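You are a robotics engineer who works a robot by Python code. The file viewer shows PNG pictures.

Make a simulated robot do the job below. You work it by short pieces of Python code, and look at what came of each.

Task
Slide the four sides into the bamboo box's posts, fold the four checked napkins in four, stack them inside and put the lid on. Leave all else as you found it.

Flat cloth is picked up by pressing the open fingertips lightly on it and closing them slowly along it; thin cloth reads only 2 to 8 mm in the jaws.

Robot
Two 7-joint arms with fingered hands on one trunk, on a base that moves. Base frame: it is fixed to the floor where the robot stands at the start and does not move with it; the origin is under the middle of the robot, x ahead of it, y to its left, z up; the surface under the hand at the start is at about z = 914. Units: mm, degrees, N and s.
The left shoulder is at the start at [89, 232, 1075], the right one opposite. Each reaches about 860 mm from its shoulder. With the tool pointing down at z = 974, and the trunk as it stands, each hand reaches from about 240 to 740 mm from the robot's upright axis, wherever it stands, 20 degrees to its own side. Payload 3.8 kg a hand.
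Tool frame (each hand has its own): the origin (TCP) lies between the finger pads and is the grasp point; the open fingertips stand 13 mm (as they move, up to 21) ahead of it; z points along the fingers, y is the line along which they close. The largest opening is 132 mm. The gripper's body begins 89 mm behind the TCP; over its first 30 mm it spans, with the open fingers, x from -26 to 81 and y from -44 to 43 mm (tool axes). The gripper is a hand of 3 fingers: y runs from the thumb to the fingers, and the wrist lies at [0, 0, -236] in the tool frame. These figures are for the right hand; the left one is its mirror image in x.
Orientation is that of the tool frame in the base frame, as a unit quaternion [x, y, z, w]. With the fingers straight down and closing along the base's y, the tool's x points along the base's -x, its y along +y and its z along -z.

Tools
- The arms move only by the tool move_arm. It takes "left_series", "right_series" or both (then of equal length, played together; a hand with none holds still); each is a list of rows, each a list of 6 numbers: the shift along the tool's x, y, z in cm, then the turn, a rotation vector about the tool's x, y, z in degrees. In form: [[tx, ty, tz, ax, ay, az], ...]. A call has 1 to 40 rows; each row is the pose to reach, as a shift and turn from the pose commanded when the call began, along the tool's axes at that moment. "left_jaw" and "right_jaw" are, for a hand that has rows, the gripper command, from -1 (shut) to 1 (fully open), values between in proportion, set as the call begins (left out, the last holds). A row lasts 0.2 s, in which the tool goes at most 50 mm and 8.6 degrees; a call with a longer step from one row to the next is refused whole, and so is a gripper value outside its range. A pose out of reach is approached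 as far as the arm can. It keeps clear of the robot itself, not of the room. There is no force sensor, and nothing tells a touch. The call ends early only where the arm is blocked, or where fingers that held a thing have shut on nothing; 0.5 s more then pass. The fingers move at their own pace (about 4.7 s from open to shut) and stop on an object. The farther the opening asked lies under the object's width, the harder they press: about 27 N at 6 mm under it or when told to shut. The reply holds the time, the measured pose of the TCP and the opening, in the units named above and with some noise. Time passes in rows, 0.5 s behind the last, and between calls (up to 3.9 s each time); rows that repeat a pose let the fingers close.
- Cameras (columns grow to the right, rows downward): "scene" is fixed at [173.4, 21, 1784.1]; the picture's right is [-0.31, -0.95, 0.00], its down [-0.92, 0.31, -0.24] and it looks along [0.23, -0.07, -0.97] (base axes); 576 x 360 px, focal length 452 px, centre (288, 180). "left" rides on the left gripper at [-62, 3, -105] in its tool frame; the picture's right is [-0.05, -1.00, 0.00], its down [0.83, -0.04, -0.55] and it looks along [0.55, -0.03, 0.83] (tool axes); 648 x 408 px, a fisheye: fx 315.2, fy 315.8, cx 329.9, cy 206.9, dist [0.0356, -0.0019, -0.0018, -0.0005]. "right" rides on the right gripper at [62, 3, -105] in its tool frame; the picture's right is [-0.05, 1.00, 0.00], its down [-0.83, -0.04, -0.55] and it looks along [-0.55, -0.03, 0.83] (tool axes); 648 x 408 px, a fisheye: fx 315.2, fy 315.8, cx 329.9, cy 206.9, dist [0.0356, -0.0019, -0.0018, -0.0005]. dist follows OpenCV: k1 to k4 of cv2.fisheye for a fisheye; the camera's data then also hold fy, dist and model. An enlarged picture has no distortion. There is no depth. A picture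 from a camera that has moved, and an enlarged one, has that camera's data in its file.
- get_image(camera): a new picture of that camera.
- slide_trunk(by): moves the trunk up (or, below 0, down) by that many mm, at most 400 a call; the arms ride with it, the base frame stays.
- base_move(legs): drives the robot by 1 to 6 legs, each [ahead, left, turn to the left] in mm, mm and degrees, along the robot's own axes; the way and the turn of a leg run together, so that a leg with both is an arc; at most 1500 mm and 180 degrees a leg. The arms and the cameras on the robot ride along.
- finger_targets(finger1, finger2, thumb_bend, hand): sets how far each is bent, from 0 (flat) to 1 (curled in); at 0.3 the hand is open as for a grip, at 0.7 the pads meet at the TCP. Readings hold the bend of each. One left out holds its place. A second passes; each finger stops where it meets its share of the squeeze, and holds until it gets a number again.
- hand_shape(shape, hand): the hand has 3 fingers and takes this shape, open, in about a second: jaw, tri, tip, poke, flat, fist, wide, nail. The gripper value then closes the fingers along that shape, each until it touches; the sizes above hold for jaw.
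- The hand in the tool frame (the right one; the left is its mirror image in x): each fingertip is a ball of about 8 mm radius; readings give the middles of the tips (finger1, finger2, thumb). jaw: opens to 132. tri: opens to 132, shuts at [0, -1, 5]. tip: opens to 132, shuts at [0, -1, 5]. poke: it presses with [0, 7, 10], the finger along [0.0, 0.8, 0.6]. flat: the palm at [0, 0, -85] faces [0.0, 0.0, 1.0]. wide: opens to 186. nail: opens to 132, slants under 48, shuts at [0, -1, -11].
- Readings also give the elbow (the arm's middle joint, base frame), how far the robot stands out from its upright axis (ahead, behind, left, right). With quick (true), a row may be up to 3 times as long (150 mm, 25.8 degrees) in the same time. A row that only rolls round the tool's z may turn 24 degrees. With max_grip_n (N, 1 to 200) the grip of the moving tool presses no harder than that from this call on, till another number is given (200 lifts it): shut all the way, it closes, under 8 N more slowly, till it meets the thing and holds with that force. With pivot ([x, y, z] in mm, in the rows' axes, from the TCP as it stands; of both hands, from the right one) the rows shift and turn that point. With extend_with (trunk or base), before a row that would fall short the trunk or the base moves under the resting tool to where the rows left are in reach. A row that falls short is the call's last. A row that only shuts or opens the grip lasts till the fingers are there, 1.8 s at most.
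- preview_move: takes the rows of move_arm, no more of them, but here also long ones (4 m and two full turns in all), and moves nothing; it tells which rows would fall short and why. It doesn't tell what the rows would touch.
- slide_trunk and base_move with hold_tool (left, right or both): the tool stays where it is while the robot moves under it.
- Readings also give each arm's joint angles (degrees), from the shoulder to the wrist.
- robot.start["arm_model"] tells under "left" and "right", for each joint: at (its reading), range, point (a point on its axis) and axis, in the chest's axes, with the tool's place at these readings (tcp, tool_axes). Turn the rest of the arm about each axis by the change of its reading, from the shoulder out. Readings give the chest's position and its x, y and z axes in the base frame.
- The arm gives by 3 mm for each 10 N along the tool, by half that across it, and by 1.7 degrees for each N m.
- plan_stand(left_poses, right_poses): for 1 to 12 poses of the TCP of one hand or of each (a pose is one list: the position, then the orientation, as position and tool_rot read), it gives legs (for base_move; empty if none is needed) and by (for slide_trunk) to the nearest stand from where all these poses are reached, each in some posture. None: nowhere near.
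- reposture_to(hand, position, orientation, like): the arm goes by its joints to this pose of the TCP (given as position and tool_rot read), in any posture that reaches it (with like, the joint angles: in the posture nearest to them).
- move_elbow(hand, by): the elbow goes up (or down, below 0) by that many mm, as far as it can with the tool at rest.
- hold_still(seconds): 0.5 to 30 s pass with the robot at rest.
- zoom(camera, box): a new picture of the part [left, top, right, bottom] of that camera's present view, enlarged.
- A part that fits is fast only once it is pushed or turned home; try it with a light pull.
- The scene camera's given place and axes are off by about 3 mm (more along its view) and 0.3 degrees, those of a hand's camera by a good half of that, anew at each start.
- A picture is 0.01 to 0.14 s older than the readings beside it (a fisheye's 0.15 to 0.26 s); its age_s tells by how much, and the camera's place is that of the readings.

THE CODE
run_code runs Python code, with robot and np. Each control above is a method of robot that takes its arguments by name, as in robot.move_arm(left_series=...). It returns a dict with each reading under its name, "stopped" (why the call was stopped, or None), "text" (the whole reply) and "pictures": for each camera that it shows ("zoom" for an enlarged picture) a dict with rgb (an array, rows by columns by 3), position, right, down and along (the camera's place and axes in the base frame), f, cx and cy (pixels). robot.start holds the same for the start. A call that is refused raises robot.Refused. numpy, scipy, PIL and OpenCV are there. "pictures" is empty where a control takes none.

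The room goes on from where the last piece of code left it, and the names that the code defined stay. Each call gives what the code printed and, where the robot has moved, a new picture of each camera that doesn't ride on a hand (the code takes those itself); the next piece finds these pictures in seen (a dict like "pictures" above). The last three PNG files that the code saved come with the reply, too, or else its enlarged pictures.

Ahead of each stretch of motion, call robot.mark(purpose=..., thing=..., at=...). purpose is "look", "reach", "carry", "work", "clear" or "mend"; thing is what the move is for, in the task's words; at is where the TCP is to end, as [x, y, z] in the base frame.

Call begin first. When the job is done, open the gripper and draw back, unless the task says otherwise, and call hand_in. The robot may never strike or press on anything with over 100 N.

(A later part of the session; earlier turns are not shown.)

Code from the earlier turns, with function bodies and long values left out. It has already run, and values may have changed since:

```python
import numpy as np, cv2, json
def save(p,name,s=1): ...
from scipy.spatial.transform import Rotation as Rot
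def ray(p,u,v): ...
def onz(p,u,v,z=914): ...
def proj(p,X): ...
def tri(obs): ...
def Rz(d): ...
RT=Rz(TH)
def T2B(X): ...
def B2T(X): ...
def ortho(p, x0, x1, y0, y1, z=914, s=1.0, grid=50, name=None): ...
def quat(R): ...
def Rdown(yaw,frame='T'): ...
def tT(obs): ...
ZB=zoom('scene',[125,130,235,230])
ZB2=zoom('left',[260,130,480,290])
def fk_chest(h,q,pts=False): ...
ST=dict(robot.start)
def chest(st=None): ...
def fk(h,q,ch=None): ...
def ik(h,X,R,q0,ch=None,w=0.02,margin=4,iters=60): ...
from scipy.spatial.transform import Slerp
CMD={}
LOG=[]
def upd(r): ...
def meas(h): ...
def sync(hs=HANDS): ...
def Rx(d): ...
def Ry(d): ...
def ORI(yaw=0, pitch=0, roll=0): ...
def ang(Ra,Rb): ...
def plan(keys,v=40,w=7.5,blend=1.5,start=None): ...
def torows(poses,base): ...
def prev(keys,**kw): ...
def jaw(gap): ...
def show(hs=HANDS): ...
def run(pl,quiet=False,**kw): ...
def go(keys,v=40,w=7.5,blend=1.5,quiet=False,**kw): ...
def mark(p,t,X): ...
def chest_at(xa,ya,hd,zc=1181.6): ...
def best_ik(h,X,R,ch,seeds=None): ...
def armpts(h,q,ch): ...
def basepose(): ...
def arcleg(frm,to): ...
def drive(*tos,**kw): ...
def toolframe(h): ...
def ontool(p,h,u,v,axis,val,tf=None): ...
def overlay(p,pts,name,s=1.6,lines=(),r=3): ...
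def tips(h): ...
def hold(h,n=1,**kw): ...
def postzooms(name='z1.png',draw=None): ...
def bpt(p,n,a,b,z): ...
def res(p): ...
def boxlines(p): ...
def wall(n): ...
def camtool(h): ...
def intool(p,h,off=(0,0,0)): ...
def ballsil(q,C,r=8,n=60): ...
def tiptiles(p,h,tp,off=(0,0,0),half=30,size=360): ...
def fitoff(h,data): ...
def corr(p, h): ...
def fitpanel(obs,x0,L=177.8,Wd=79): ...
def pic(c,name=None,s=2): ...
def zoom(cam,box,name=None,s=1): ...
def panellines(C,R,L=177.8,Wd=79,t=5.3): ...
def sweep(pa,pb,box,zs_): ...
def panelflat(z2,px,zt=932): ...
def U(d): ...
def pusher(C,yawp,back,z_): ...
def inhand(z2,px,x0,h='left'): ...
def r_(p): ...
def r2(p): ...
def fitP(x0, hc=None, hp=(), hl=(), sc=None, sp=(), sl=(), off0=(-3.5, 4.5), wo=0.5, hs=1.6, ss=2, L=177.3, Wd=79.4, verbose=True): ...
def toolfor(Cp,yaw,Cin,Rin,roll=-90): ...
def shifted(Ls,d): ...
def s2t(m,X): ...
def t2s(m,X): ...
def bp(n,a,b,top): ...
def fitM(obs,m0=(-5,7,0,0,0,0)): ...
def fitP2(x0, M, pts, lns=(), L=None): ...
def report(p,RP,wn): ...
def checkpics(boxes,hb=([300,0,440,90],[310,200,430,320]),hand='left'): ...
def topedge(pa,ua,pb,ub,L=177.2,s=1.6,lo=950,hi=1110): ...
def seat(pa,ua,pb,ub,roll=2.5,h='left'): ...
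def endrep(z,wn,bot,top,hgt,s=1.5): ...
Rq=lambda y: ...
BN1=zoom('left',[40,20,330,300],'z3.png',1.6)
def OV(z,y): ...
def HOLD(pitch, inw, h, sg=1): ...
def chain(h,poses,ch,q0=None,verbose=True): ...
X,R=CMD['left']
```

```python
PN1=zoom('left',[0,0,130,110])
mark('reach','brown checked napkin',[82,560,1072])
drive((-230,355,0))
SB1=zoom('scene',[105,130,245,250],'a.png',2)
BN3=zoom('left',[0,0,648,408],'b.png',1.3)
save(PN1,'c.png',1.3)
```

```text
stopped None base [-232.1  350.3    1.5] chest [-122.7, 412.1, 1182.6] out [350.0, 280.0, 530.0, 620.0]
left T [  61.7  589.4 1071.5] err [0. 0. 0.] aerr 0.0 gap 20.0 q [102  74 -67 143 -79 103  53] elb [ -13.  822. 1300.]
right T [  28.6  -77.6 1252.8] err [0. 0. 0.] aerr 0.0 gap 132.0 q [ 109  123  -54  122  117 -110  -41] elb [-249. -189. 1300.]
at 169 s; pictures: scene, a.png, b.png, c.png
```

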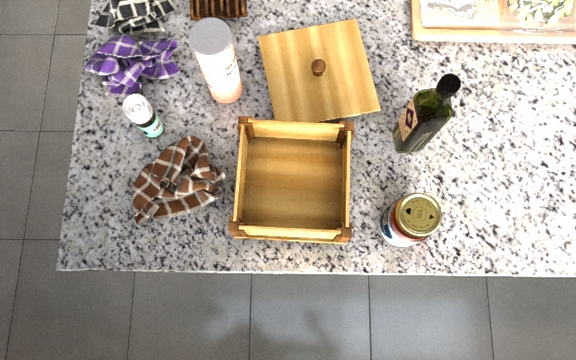

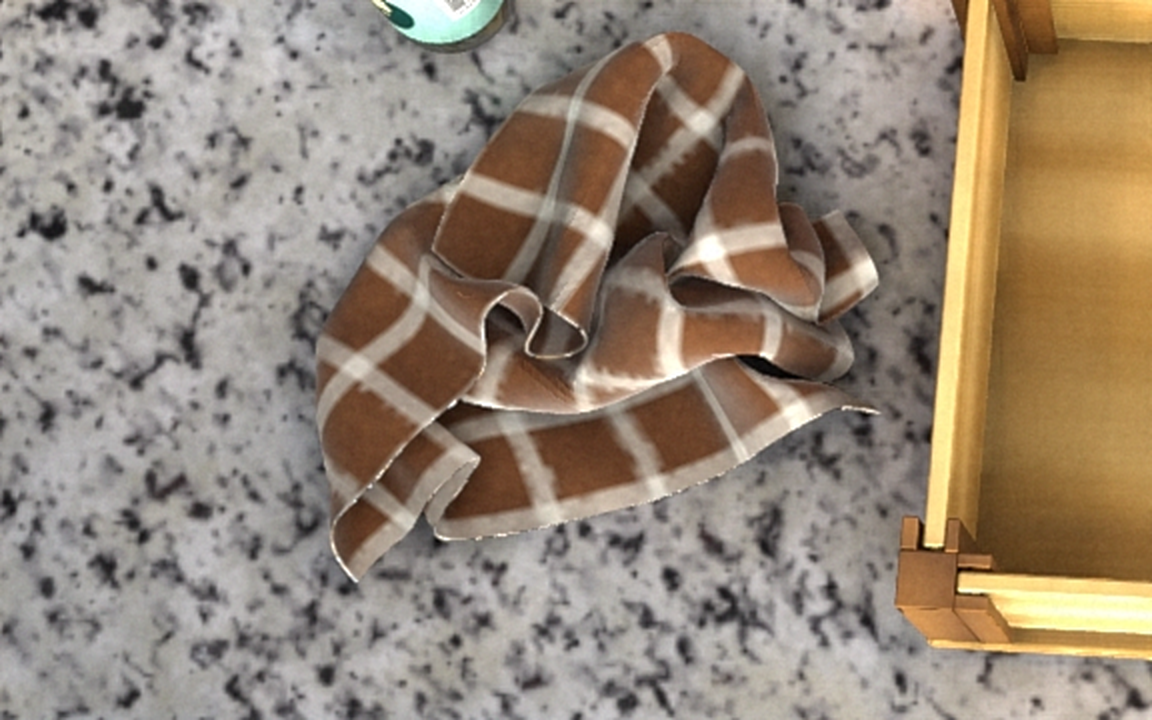

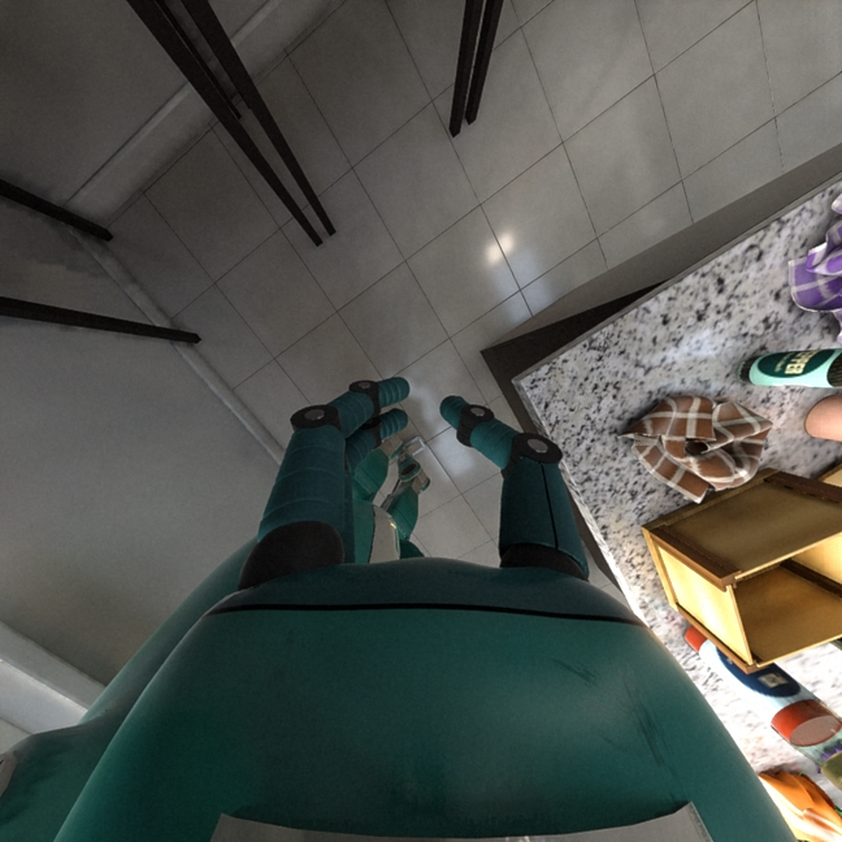

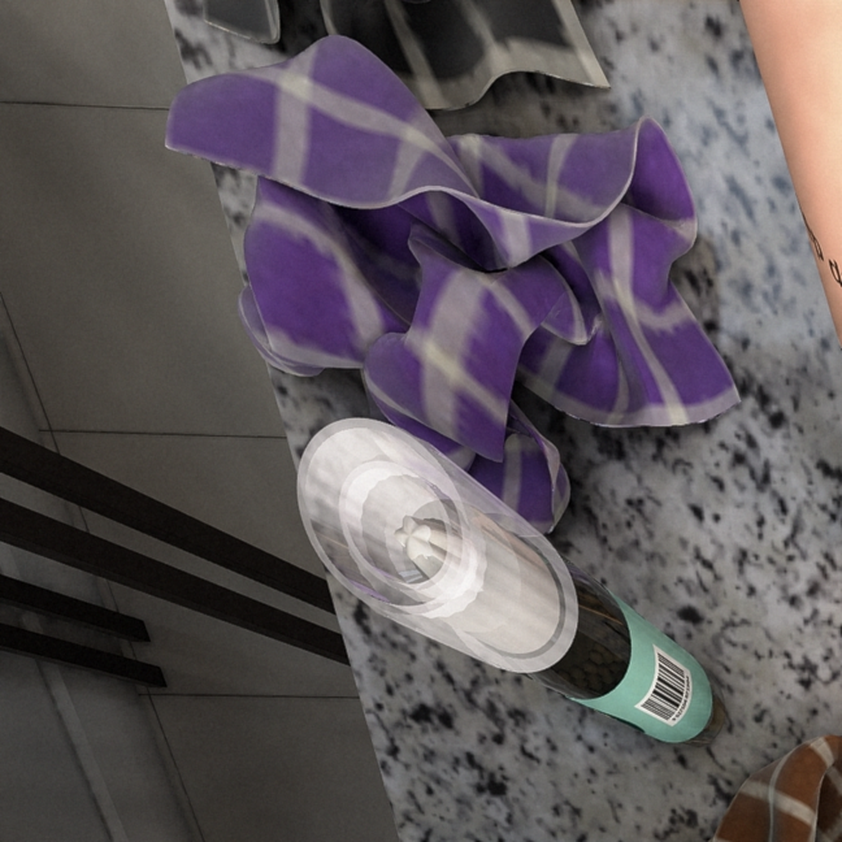

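```python
def zat(cam,X,half,name=None,s=1.5,p=None):
    p=p or pic(cam); u,v=proj(p,T2B(X)); H,W=p['rgb'].shape[:2]
    hw=half; hh=half if cam!='scene' else half*0.625
    b=[u-hw,v-hh,u+hw,v+hh]
    dx=max(0,-b[0])-max(0,b[2]-W); dy=max(0,-b[1])-max(0,b[3]-H)
    return zoom(cam,[b[0]+dx,b[1]+dy,b[2]+dx,b[3]+dy],name,s)
BN4=zat('left',[360,310,930],55,'a.png',1.6)
RN=zoom('right',[0,0,648,408],'b.png',1.2)
```

```text
at 169 s; pictures: a.png, b.png
```

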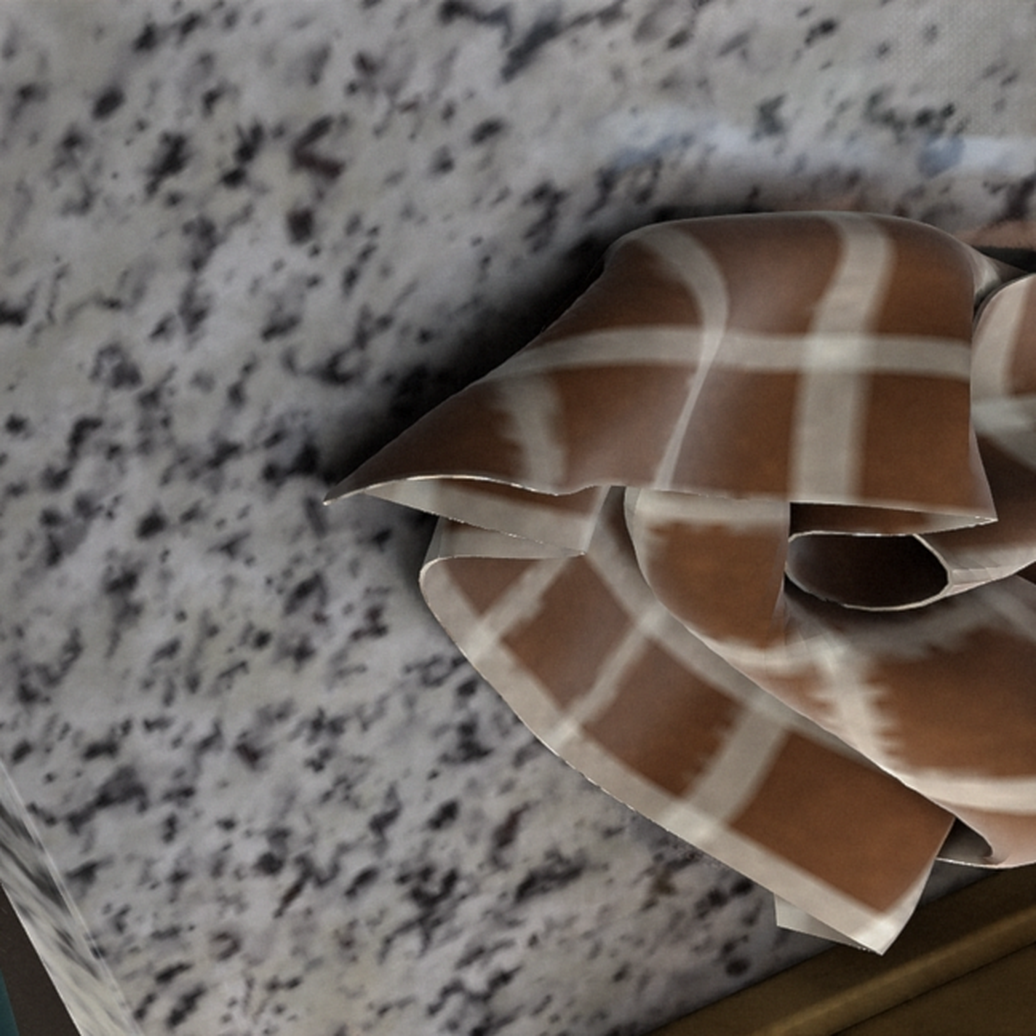

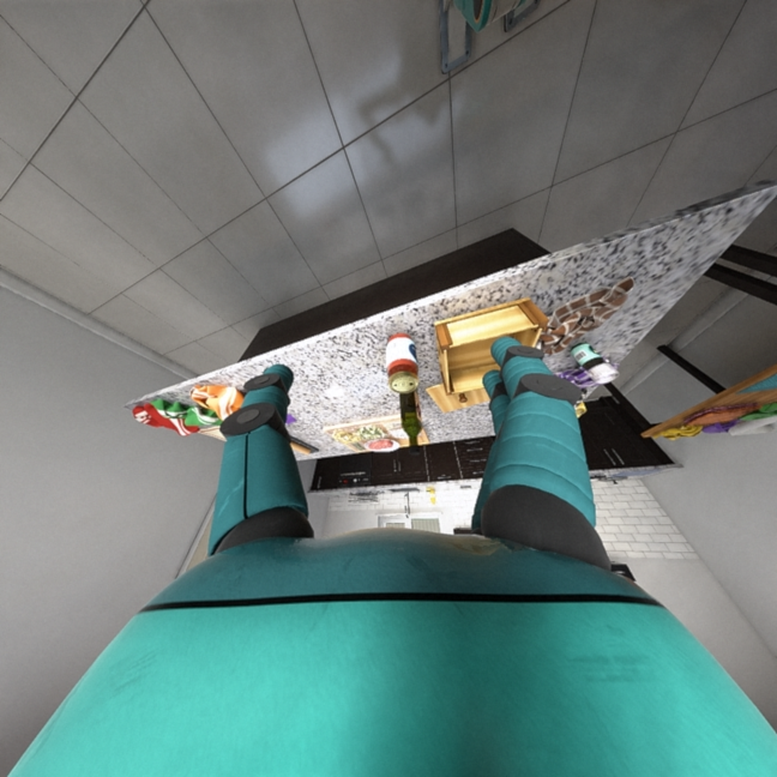

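```python
print('A',tT([(BN4,325/1.6,503/1.6),(SB1,355/2,581/2)]))
print('A',tT([(BN4,325/1.6,503/1.6),(SB1,355/2,581/2),(ZB2,53/1.6,728/1.6)]))
print('A',tT([(BN1,404/1.6,878/1.6),(SB1,355/2,581/2)]),tT([(BN1,320/1.6,868/1.6),(SB1,333/2,530/2)]))
print('C',tT([(BN1,292/1.6,540/1.6),(SB1,433/2,250/2)]),tT([(ZB2,318/1.6,457/1.6),(SB1,433/2,250/2)]))
print('Sfold',tT([(BN4,583/1.6,552/1.6),(SB1,478/2,458/2)]))
print('edge st2',tT([(BN4,663/1.6,486/1.6),(SB1,440/2,415/2)]))
print('edge st1',tT([(BN4,540/1.6,488/1.6),(SB1,345/2,505/2)]))
print('white st3',tT([(BN4,467/1.6,655/1.6),(SB1,548/2,525/2)]),'st4',tT([(BN4,555/1.6,752/1.6),(SB1,655/2,497/2)]),'st5',tT([(BN4,695/1.6,848/1.6),(SB1,745/2,460/2)]),'st6',tT([(BN4,883/1.6,953/1.6),(SB1,805/2,425/2)]))
print('Btip',tT([(BN4,778/1.6,928/1.6),(SB1,880/2,412/2)]))
print('D',tT([(BN1,915/1.6,557/1.6),(SB1,878/2,280/2)]),tT([(BN1,857/1.6,453/1.6),(SB1,838/2,210/2)]))
```

```text
A (array([273.6, 364.9, 918.1]), array([0.4, 0.4]))
A (array([272.5, 366.9, 919.8]), array([0.8, 2.6, 2.9]))
A (array([273.9, 363.2, 927.6]), array([1.6, 1.6])) (array([287.7, 365.6, 945.6]), array([2., 2.]))
C (array([374.8, 337.8, 954.5]), array([0.5, 0.5])) (array([377.1, 342.9, 941.1]), array([1.4, 1.4]))
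Sfold (array([313.2, 327. , 923.9]), array([0.1, 0.1]))
edge st2 (array([326.2, 338.6, 930.2]), array([0.2, 0.2]))
edge st1 (array([295. , 362.9, 940.4]), array([0.1, 0.1]))
white st3 (array([292.9, 305.6, 912.8]), array([0.7, 0.7])) st4 (array([301.7, 271. , 914.3]), array([1.1, 1.1])) st5 (array([312.7, 240.6, 924.8]), array([0.7, 0.7])) st6 (array([321.1, 218.8, 945.3]), array([0.1, 0.1]))
Btip (array([329.6, 198.6, 918.5]), array([1.2, 1.2]))
D (array([371.3, 202.9, 935.5]), array([3.6, 3.6])) (array([393.9, 215. , 940.4]), array([2.8, 2.8]))
at 169 s; pictures: none, as the robot has not moved
```

```python
Rg=ORI(-3,22)
G=np.array([288,368,933.])
pre=G-Rg[:,2]*45
mark('reach','brown checked napkin',G)
keys=[dict(left=(pre-Rg[:,2]*40+[-20,30,0],Rg)),dict(left=(pre,Rg),v=25),dict(left=(None,None),n=0.7)]
pl=prev(keys)
run(pl,left_jaw=jaw(32))
A1=zat('left',[295,360,930],90,'a.png',1.6)
overlay(A1,[(273.5,365,919),(295,363,940.4),(313.2,327,923.9),(326.2,338.6,930.2)],'a.png',1.6,r=5);
```

```text
13 rows: every row is in reach
left T [270.4 369.8 974.7] err [-0.7  0.9 -0. ] aerr 0.2 gap 31.6 q [  96   37  -77   99 -109   81  -10] elb [ 102.  661. 1216.]
at 173 s; pictures: scene, a.png
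```

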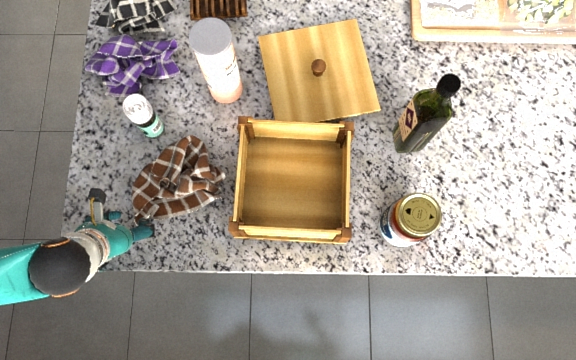

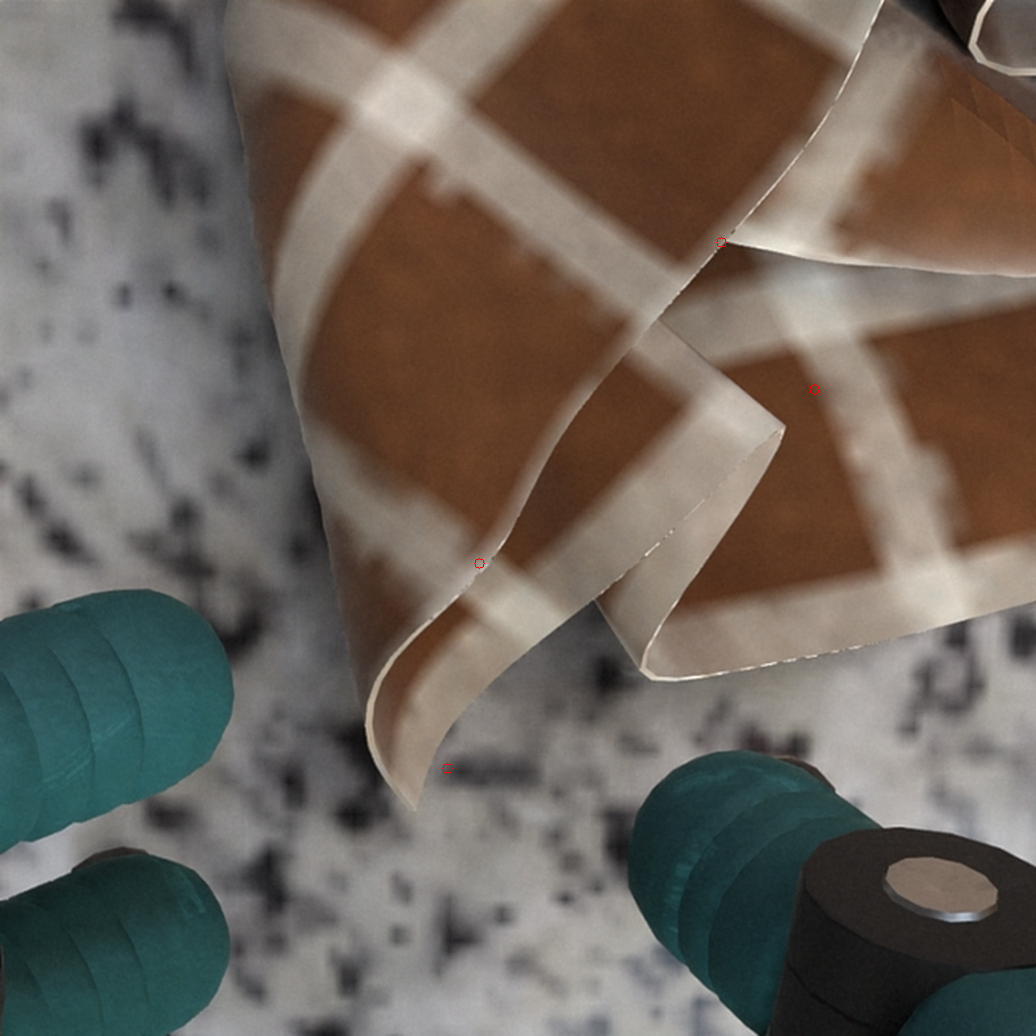

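```python
G=np.array([286,370,933.5])
mark('reach','brown checked napkin',G)
go([dict(left=(G,Rg),v=18),dict(left=(None,None),n=0.5)],blend=1)
A2=zat('left',[290,365,930],90,'a.png',1.3)
hold('left',1,left_jaw=-1,max_grip_n=15)
print(LOG[-1])
A3=zat('left',[290,365,930],90,'b.png',1.3)
```

```text
left T [285.2 370.6 934.1] err [-0.8  0.6  0.6] aerr 0.2 gap 31.6 q [  92   35  -80   95 -113   77  -12] elb [ 103.  656. 1192.]
left T [285.1 370.7 934.2] err [-0.9  0.7  0.7] aerr 0.2 gap 0.0 q [  92   35  -80   95 -113   77  -12] elb [ 103.  656. 1192.]
t: 175.9
left_position: [389.6, 258.7, 934.2]
left_tool_rot: [0.185, 0.964, -0.037, 0.189]
left_finger_gap: 0.0
left_shape: jaw
left_bend: [0.71, 0.72, 0.7]
left_fingertips: [[-12.4, 5.8, 6.5], [11.8, 2.0, 4.8], [0.7, -5.2, 5.2]]
left_joint angles: [92.1, 34.6, -79.5, 95.0, -112.8, 77.3, -11.5]
left_elbow: [310.0, 587.8, 1191.9]
right_position: [1.3, -82.6, 1252.8]
right_tool_rot: [0.306, 0.936, -0.055, 0.165]
right_finger_gap: 132.0
right_shape: jaw
right_bend: [0.3, 0.3, 0.3]
right_fingertips: [[11.8, 73.8, 5.1], [-12.3, 73.6, 4.3], [-0.9, -74.6, 4.0]]
right_joint angles: [109.2, 123.2, -53.9, 121.5, 116.9, -109.9, -41.4]
right_elbow: [-296.9, -97.9, 1298.9]
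left joints allow a turn about the tool's z of: [160.0, -220.0]
trunk travel left (down, up): [-480.0, 1.0]
robot x, y, heading: [-106.7, 406.5, -17.4]
stands out: [560.0, 280.0, 360.0, 620.0]
chest position: [-123.0, 412.1, 1182.4]
chest axes: [[0.9463, -0.2961, -0.1302], [0.2986, 0.9544, 0.0], [0.1242, -0.0389, 0.9915]]
at 176 s; pictures: scene, a.png, b.png
```

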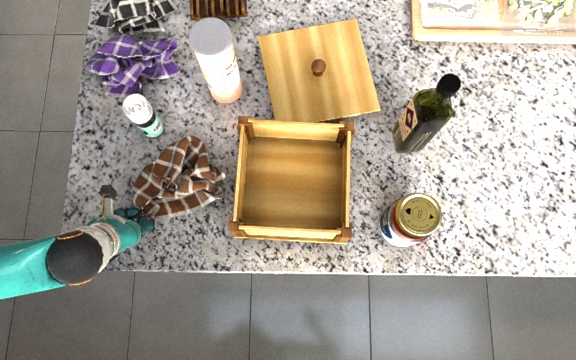

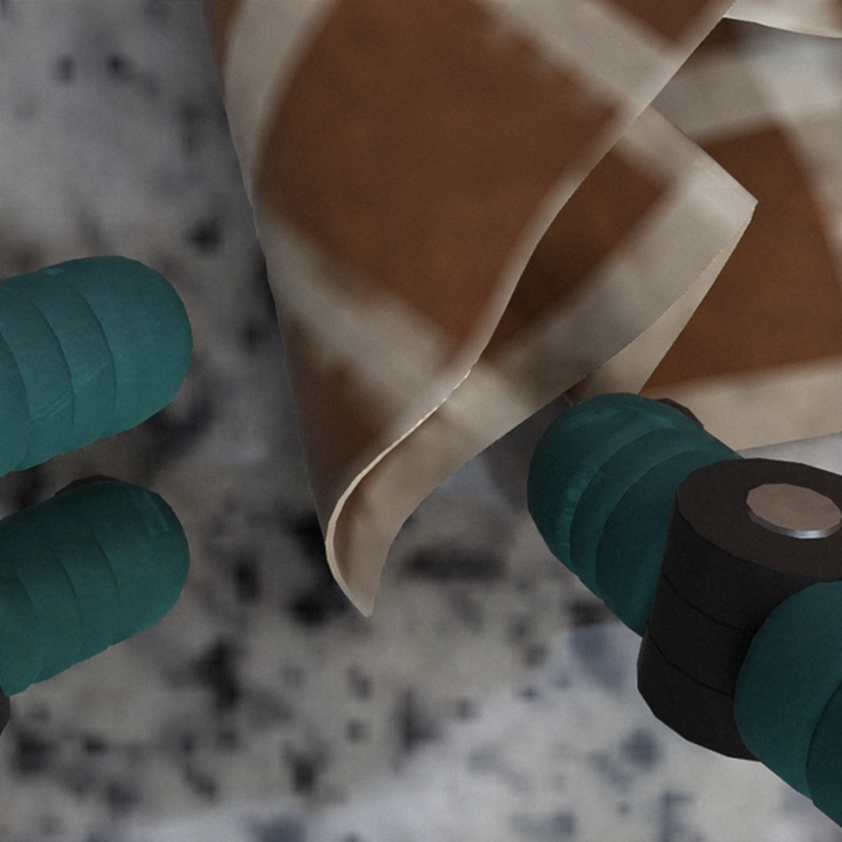

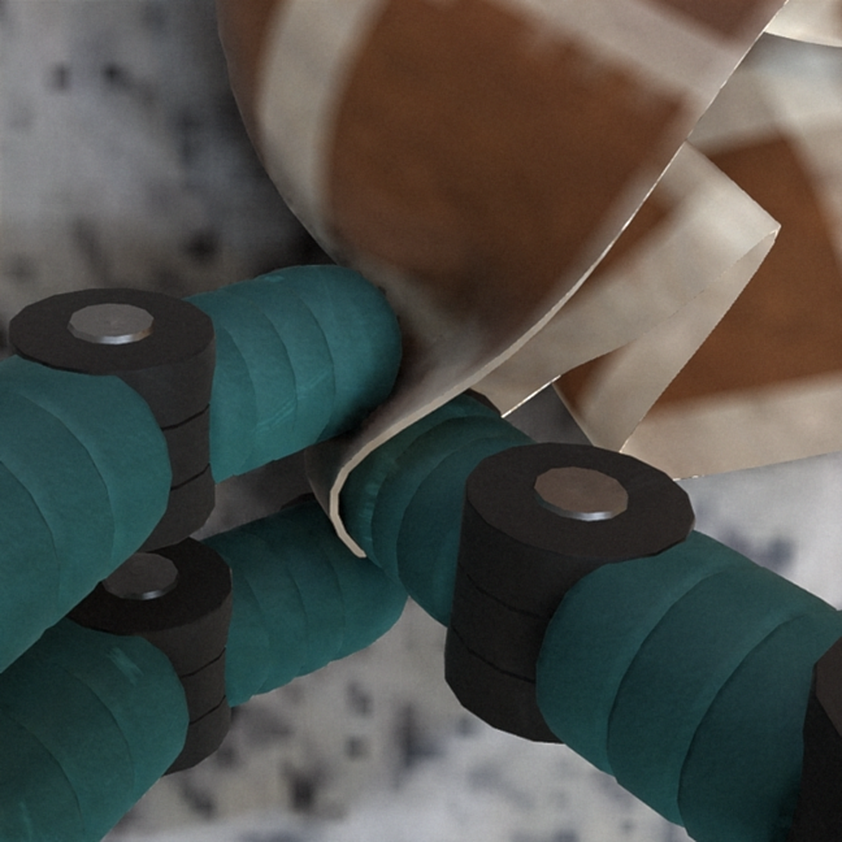

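```python
PL=np.array([290,430,1265.])
mark('work','brown checked napkin',PL)
RL=HOLD(30,0,'left',-1)
RR=OV([0.35,0.75,-0.55],[1,-0.35,0]); print(RR.round(2))
keys=[dict(left=(G+[5,0,45],Rg),v=18),dict(left=(G+[15,10,150],ORI(-30,22)),v=35),dict(left=(PL,RL),right=((190,170,1130),RR),v=35),dict(n=1)]
pl=prev(keys)
```

```text
[[ 0.2  0.9  0.3]
 [ 0.5 -0.4  0.8]
 [ 0.8  0.1 -0.6]]
24 rows: every row is in reach
at 177 s; pictures: scene
```

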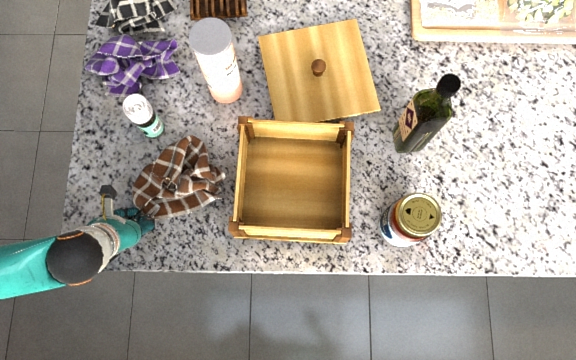

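```python
def resample(rows,start,N):
    seq=[start]+list(rows); n=len(rows); ts=np.arange(n+1)/n
    Xs=np.array([s[0] for s in seq]); sl=Slerp(ts,Rot.from_matrix(np.array([s[1] for s in seq])))
    tt=np.arange(1,N+1)/N
    return [(np.array([np.interp(t,ts,Xs[:,j]) for j in range(3)]),sl([t]).as_matrix()[0]) for t in tt]
def both(kl,kr,**kw):
    a=plan(kl,**kw)['left']; b=plan(kr,**kw)['right']; N=max(len(a),len(b))
    return dict(left=resample(a,CMD['left'],N) if len(a)<N else a,right=resample(b,CMD['right'],N) if len(b)<N else b)
def prevpl(pl):
    n=len(next(iter(pl.values()))); idx=np.unique(np.round(np.linspace(0,n-1,min(n,40))).astype(int))
    r=robot.preview_move(**{h+'_series':torows([pl[h][i] for i in idx],CMD[h]) for h in pl})
    t=' | '.join(l for l in r['text'].split('\n') if 'fingertips' not in l); print(n,'rows:',t); return 'every row is in reach' in t and 'short' not in t
RR=OV([0.35,0.8,-0.45],[1,-0.35,0])
pl=both([dict(left=(G+[5,0,45],Rg),v=18),dict(left=(G+[15,10,150],ORI(-30,22)),v=35),dict(left=(PL,RL),v=35),dict(n=1)],
        [dict(right=((215,215,1115),RR)),dict(n=1)])
if prevpl(pl):
    run(pl,right_jaw=jaw(60))
    H1=pic('right','a.png',1.6); H2=zoom('left',[0,0,648,408],'b.png',1.3); H3=zoom('scene',[0,100,256,260],'c.png',2)
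```

```text
19 rows: every row is in reach
left T [ 288.9  430.2 1265.8] err [-1.1  0.2  0.8] aerr 0.3 gap 0.0 q [ 119   48  -66   87  -91   97 -116] elb [  52.  683. 1361.]
right T [ 214.7  214.9 1114.6] err [-0.3 -0.1 -0.4] aerr 0.3 gap 60.0 q [ 84  95 -76 124 141 -24  41] elb [ -85. -179. 1269.]
at 186 s; pictures: scene, a.png, b.png, c.png
```

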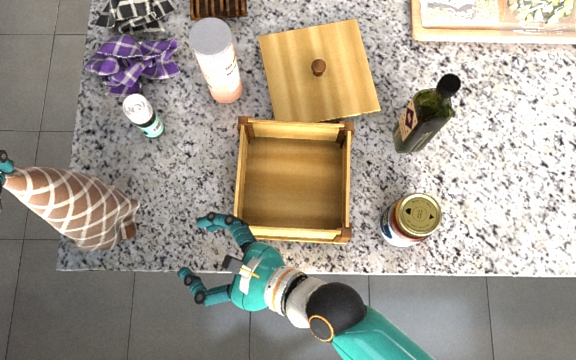

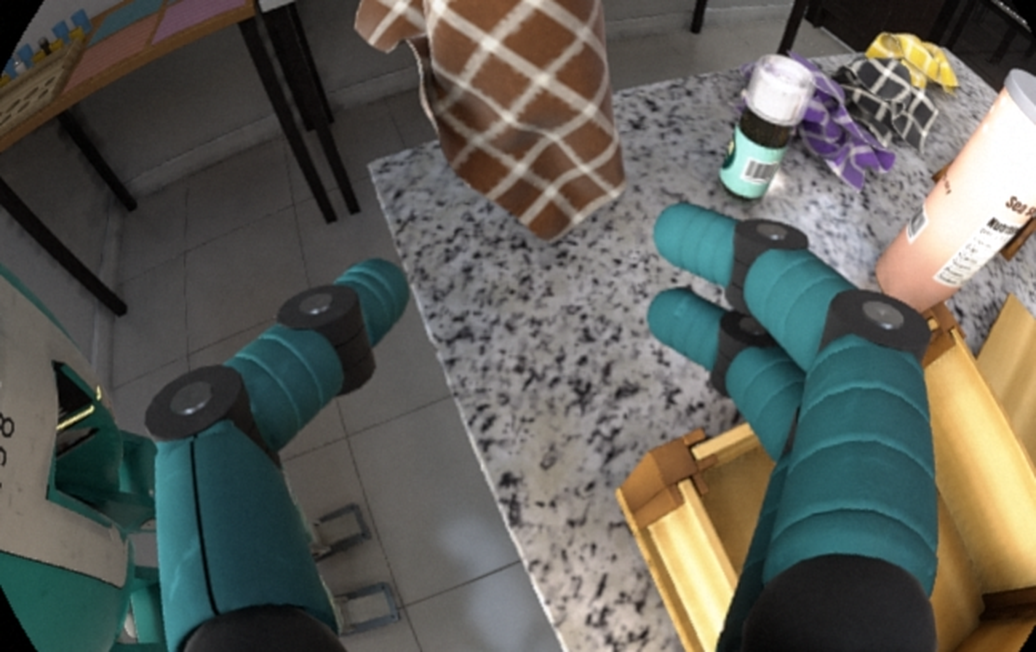

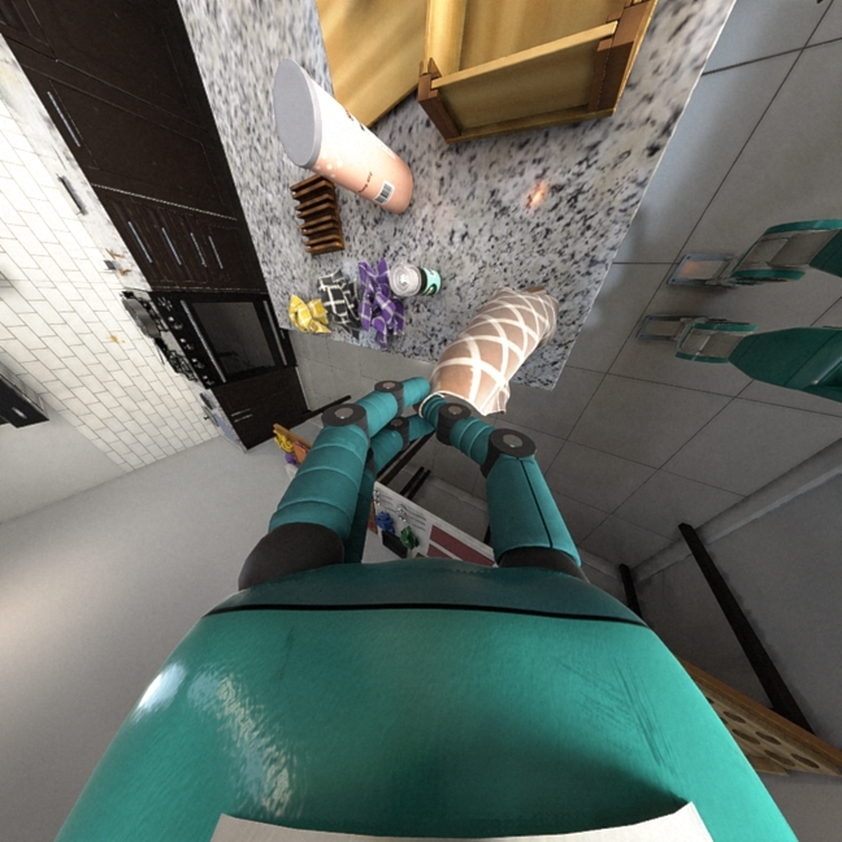

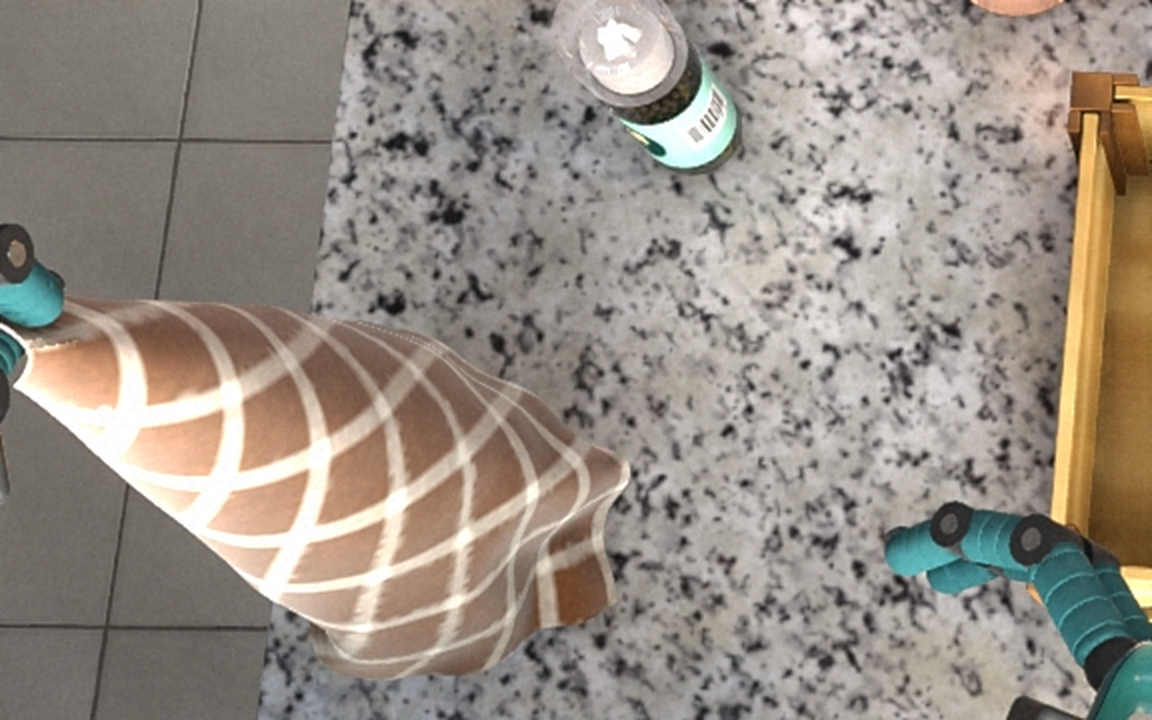

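```python
H4=zoom('right',[170,0,430,160],'a.png',1.6); H5=zat('left',[280,430,1080],90,'b.png',1.5); H6=zoom('right',[0,0,648,408],'c.png',1.5)
```

```text
at 190 s; pictures: a.png, b.png, c.png
```

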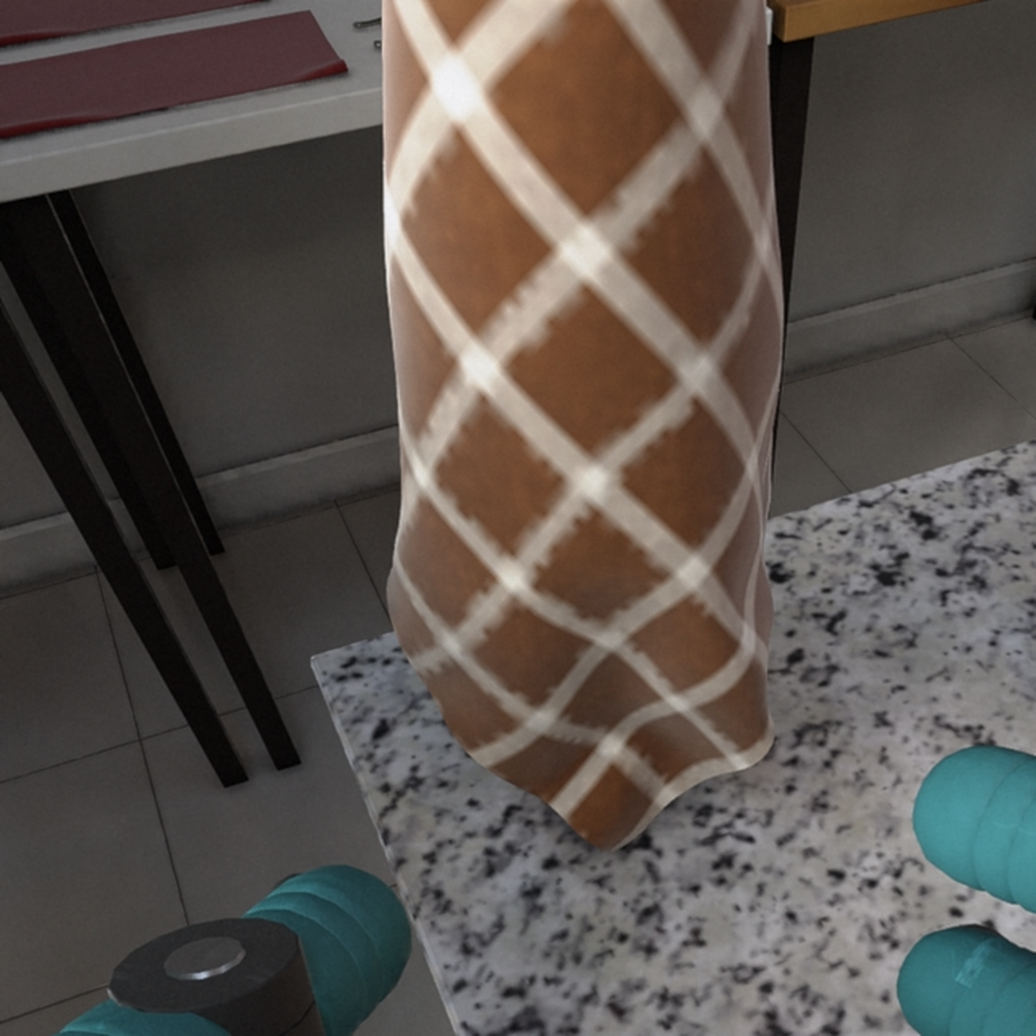

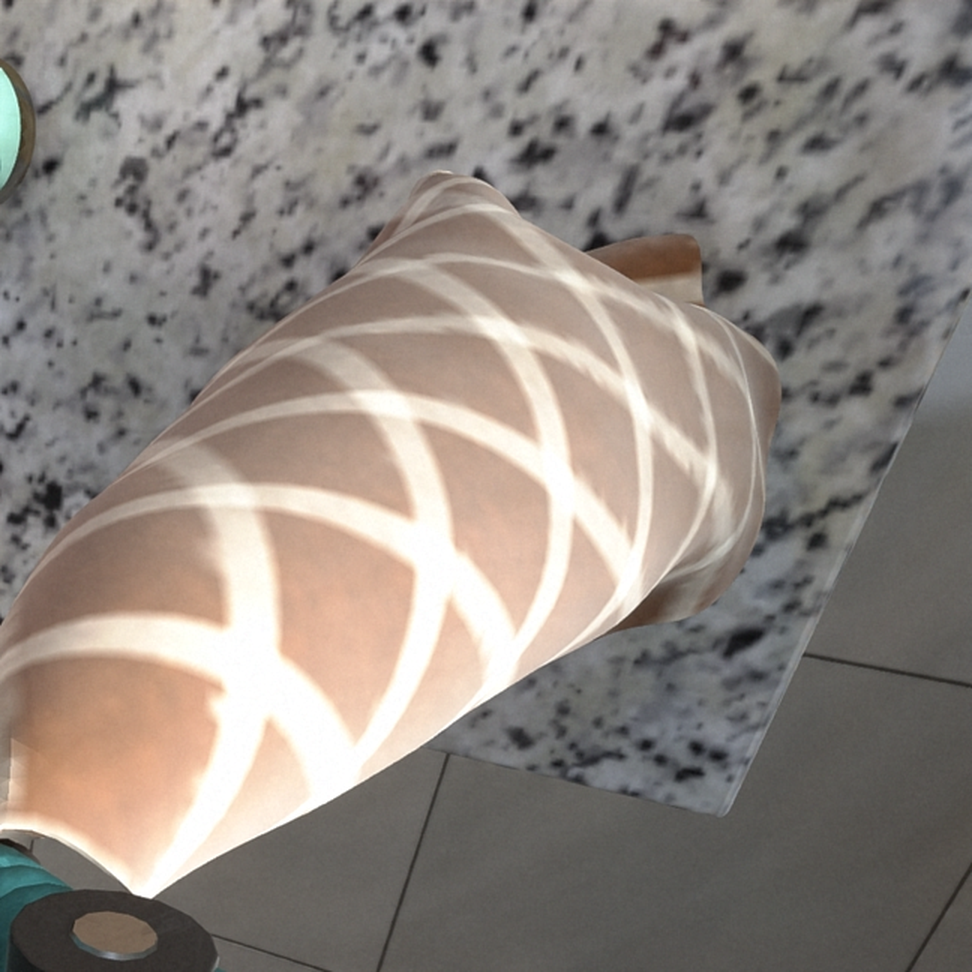

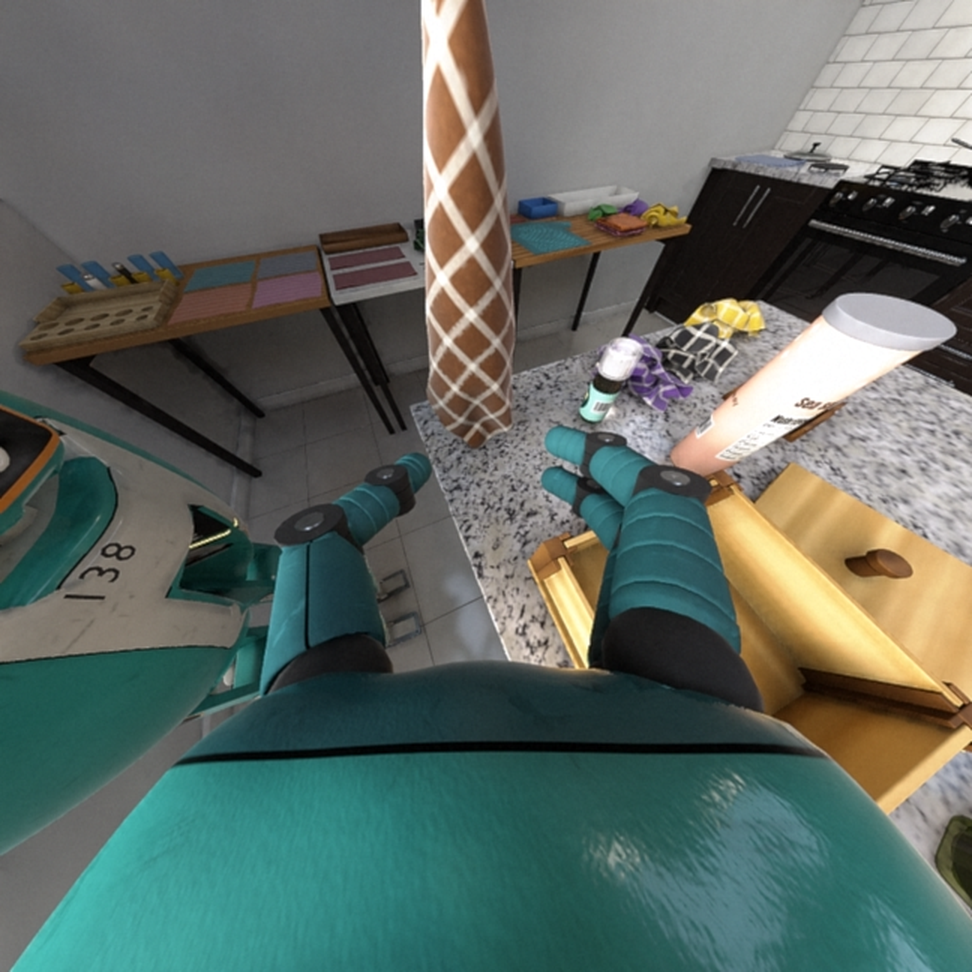

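```python
def LO(yaw,pitch,inw=0,h='left'):
    s=1 if h=='left' else -1
    return Ry(-pitch)@Rx(-s*inw)@ORI(yaw)
PL=np.array([300,420,1295.])
mark('work','brown checked napkin',PL)
pl=plan([dict(left=(PL+[0,0,-5],LO(-15,20)),w=8),dict(left=(PL,LO(60,20)),w=8),dict(n=1)])
if prevpl(pl):
    run(pl)
    H1=zoom('right',[0,0,648,408],'a.png',1.5); H3=zoom('scene',[0,100,256,260],'c.png',2)
```

```text
22 rows: every row is in reach
left T [ 299.3  420.  1295.3] err [-0.7  0.   0.3] aerr 0.2 gap 0.0 q [126  40 -70  64 -82 102  22] elb [  53.  631. 1384.]
at 195 s; pictures: scene, a.png, c.png
```

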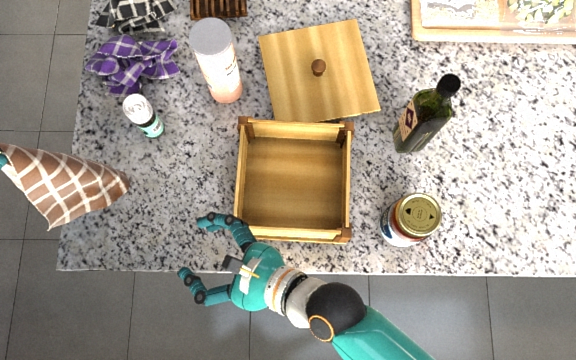

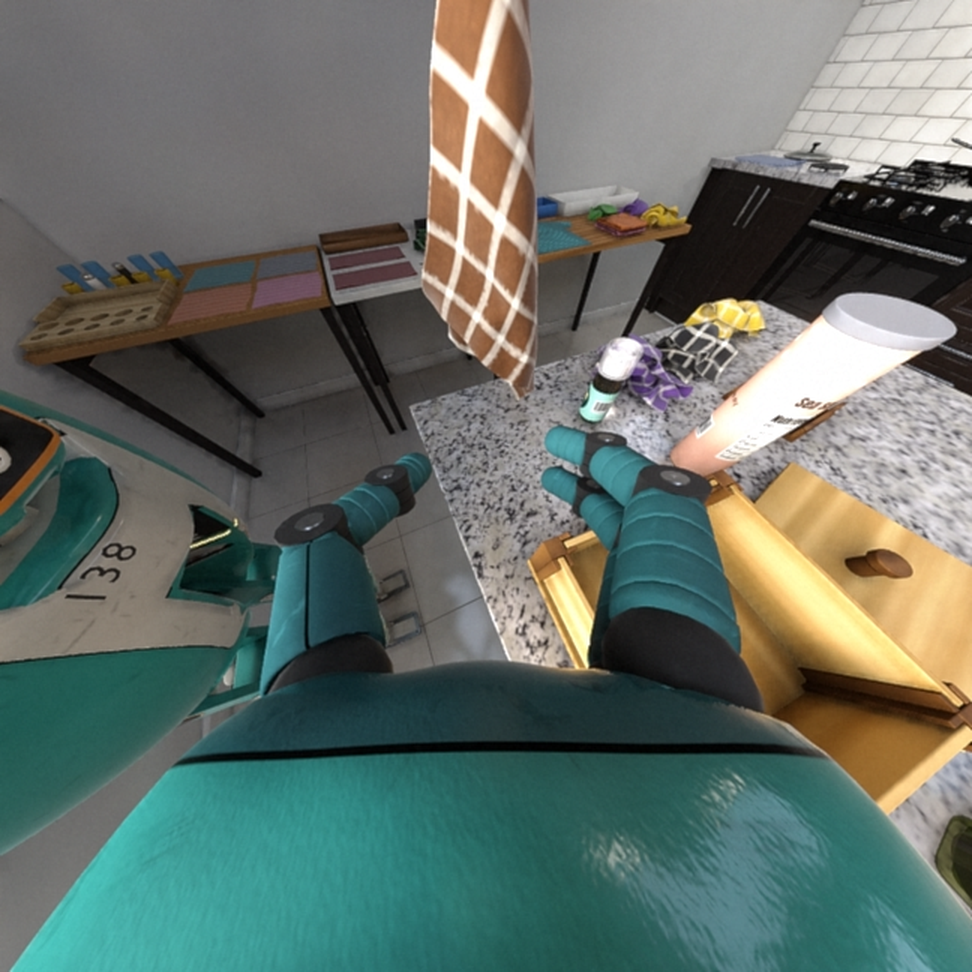

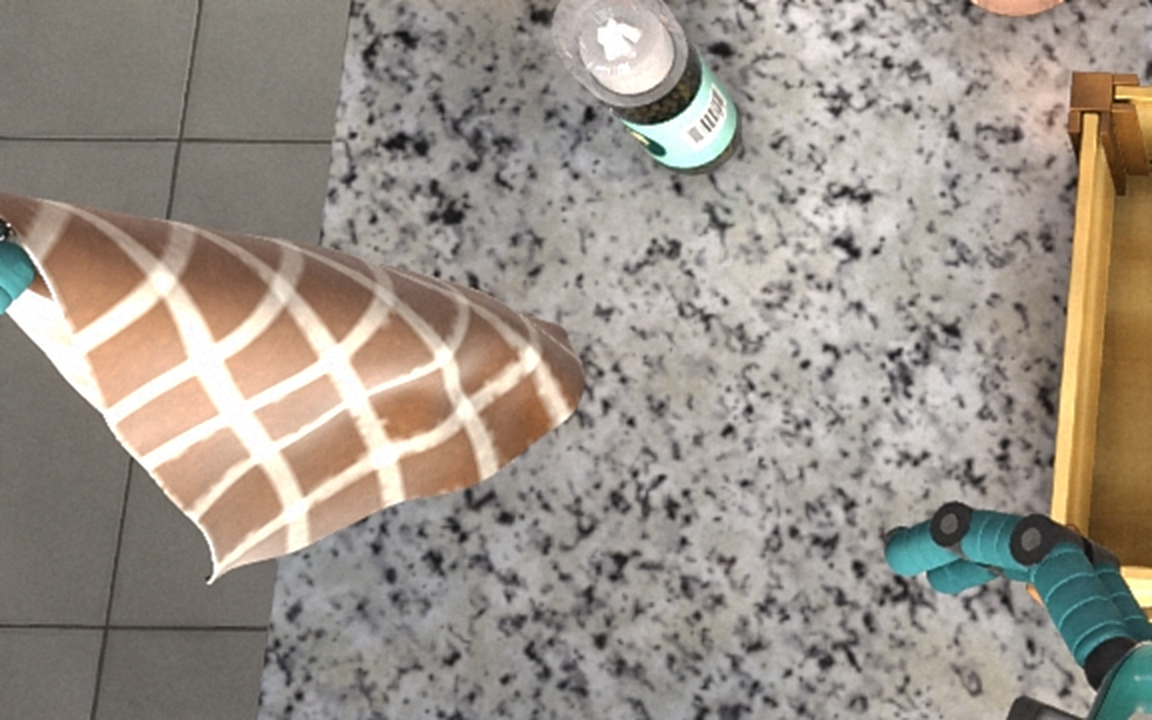

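```python
H1=zoom('right',[120,0,480,200],'a.png',1.5); H3=zoom('scene',[0,100,256,260],'c.png',2); H2=zoom('left',[0,0,648,408],'b.png',1.5)
```

```text
at 197 s; pictures: a.png, c.png, b.png
```

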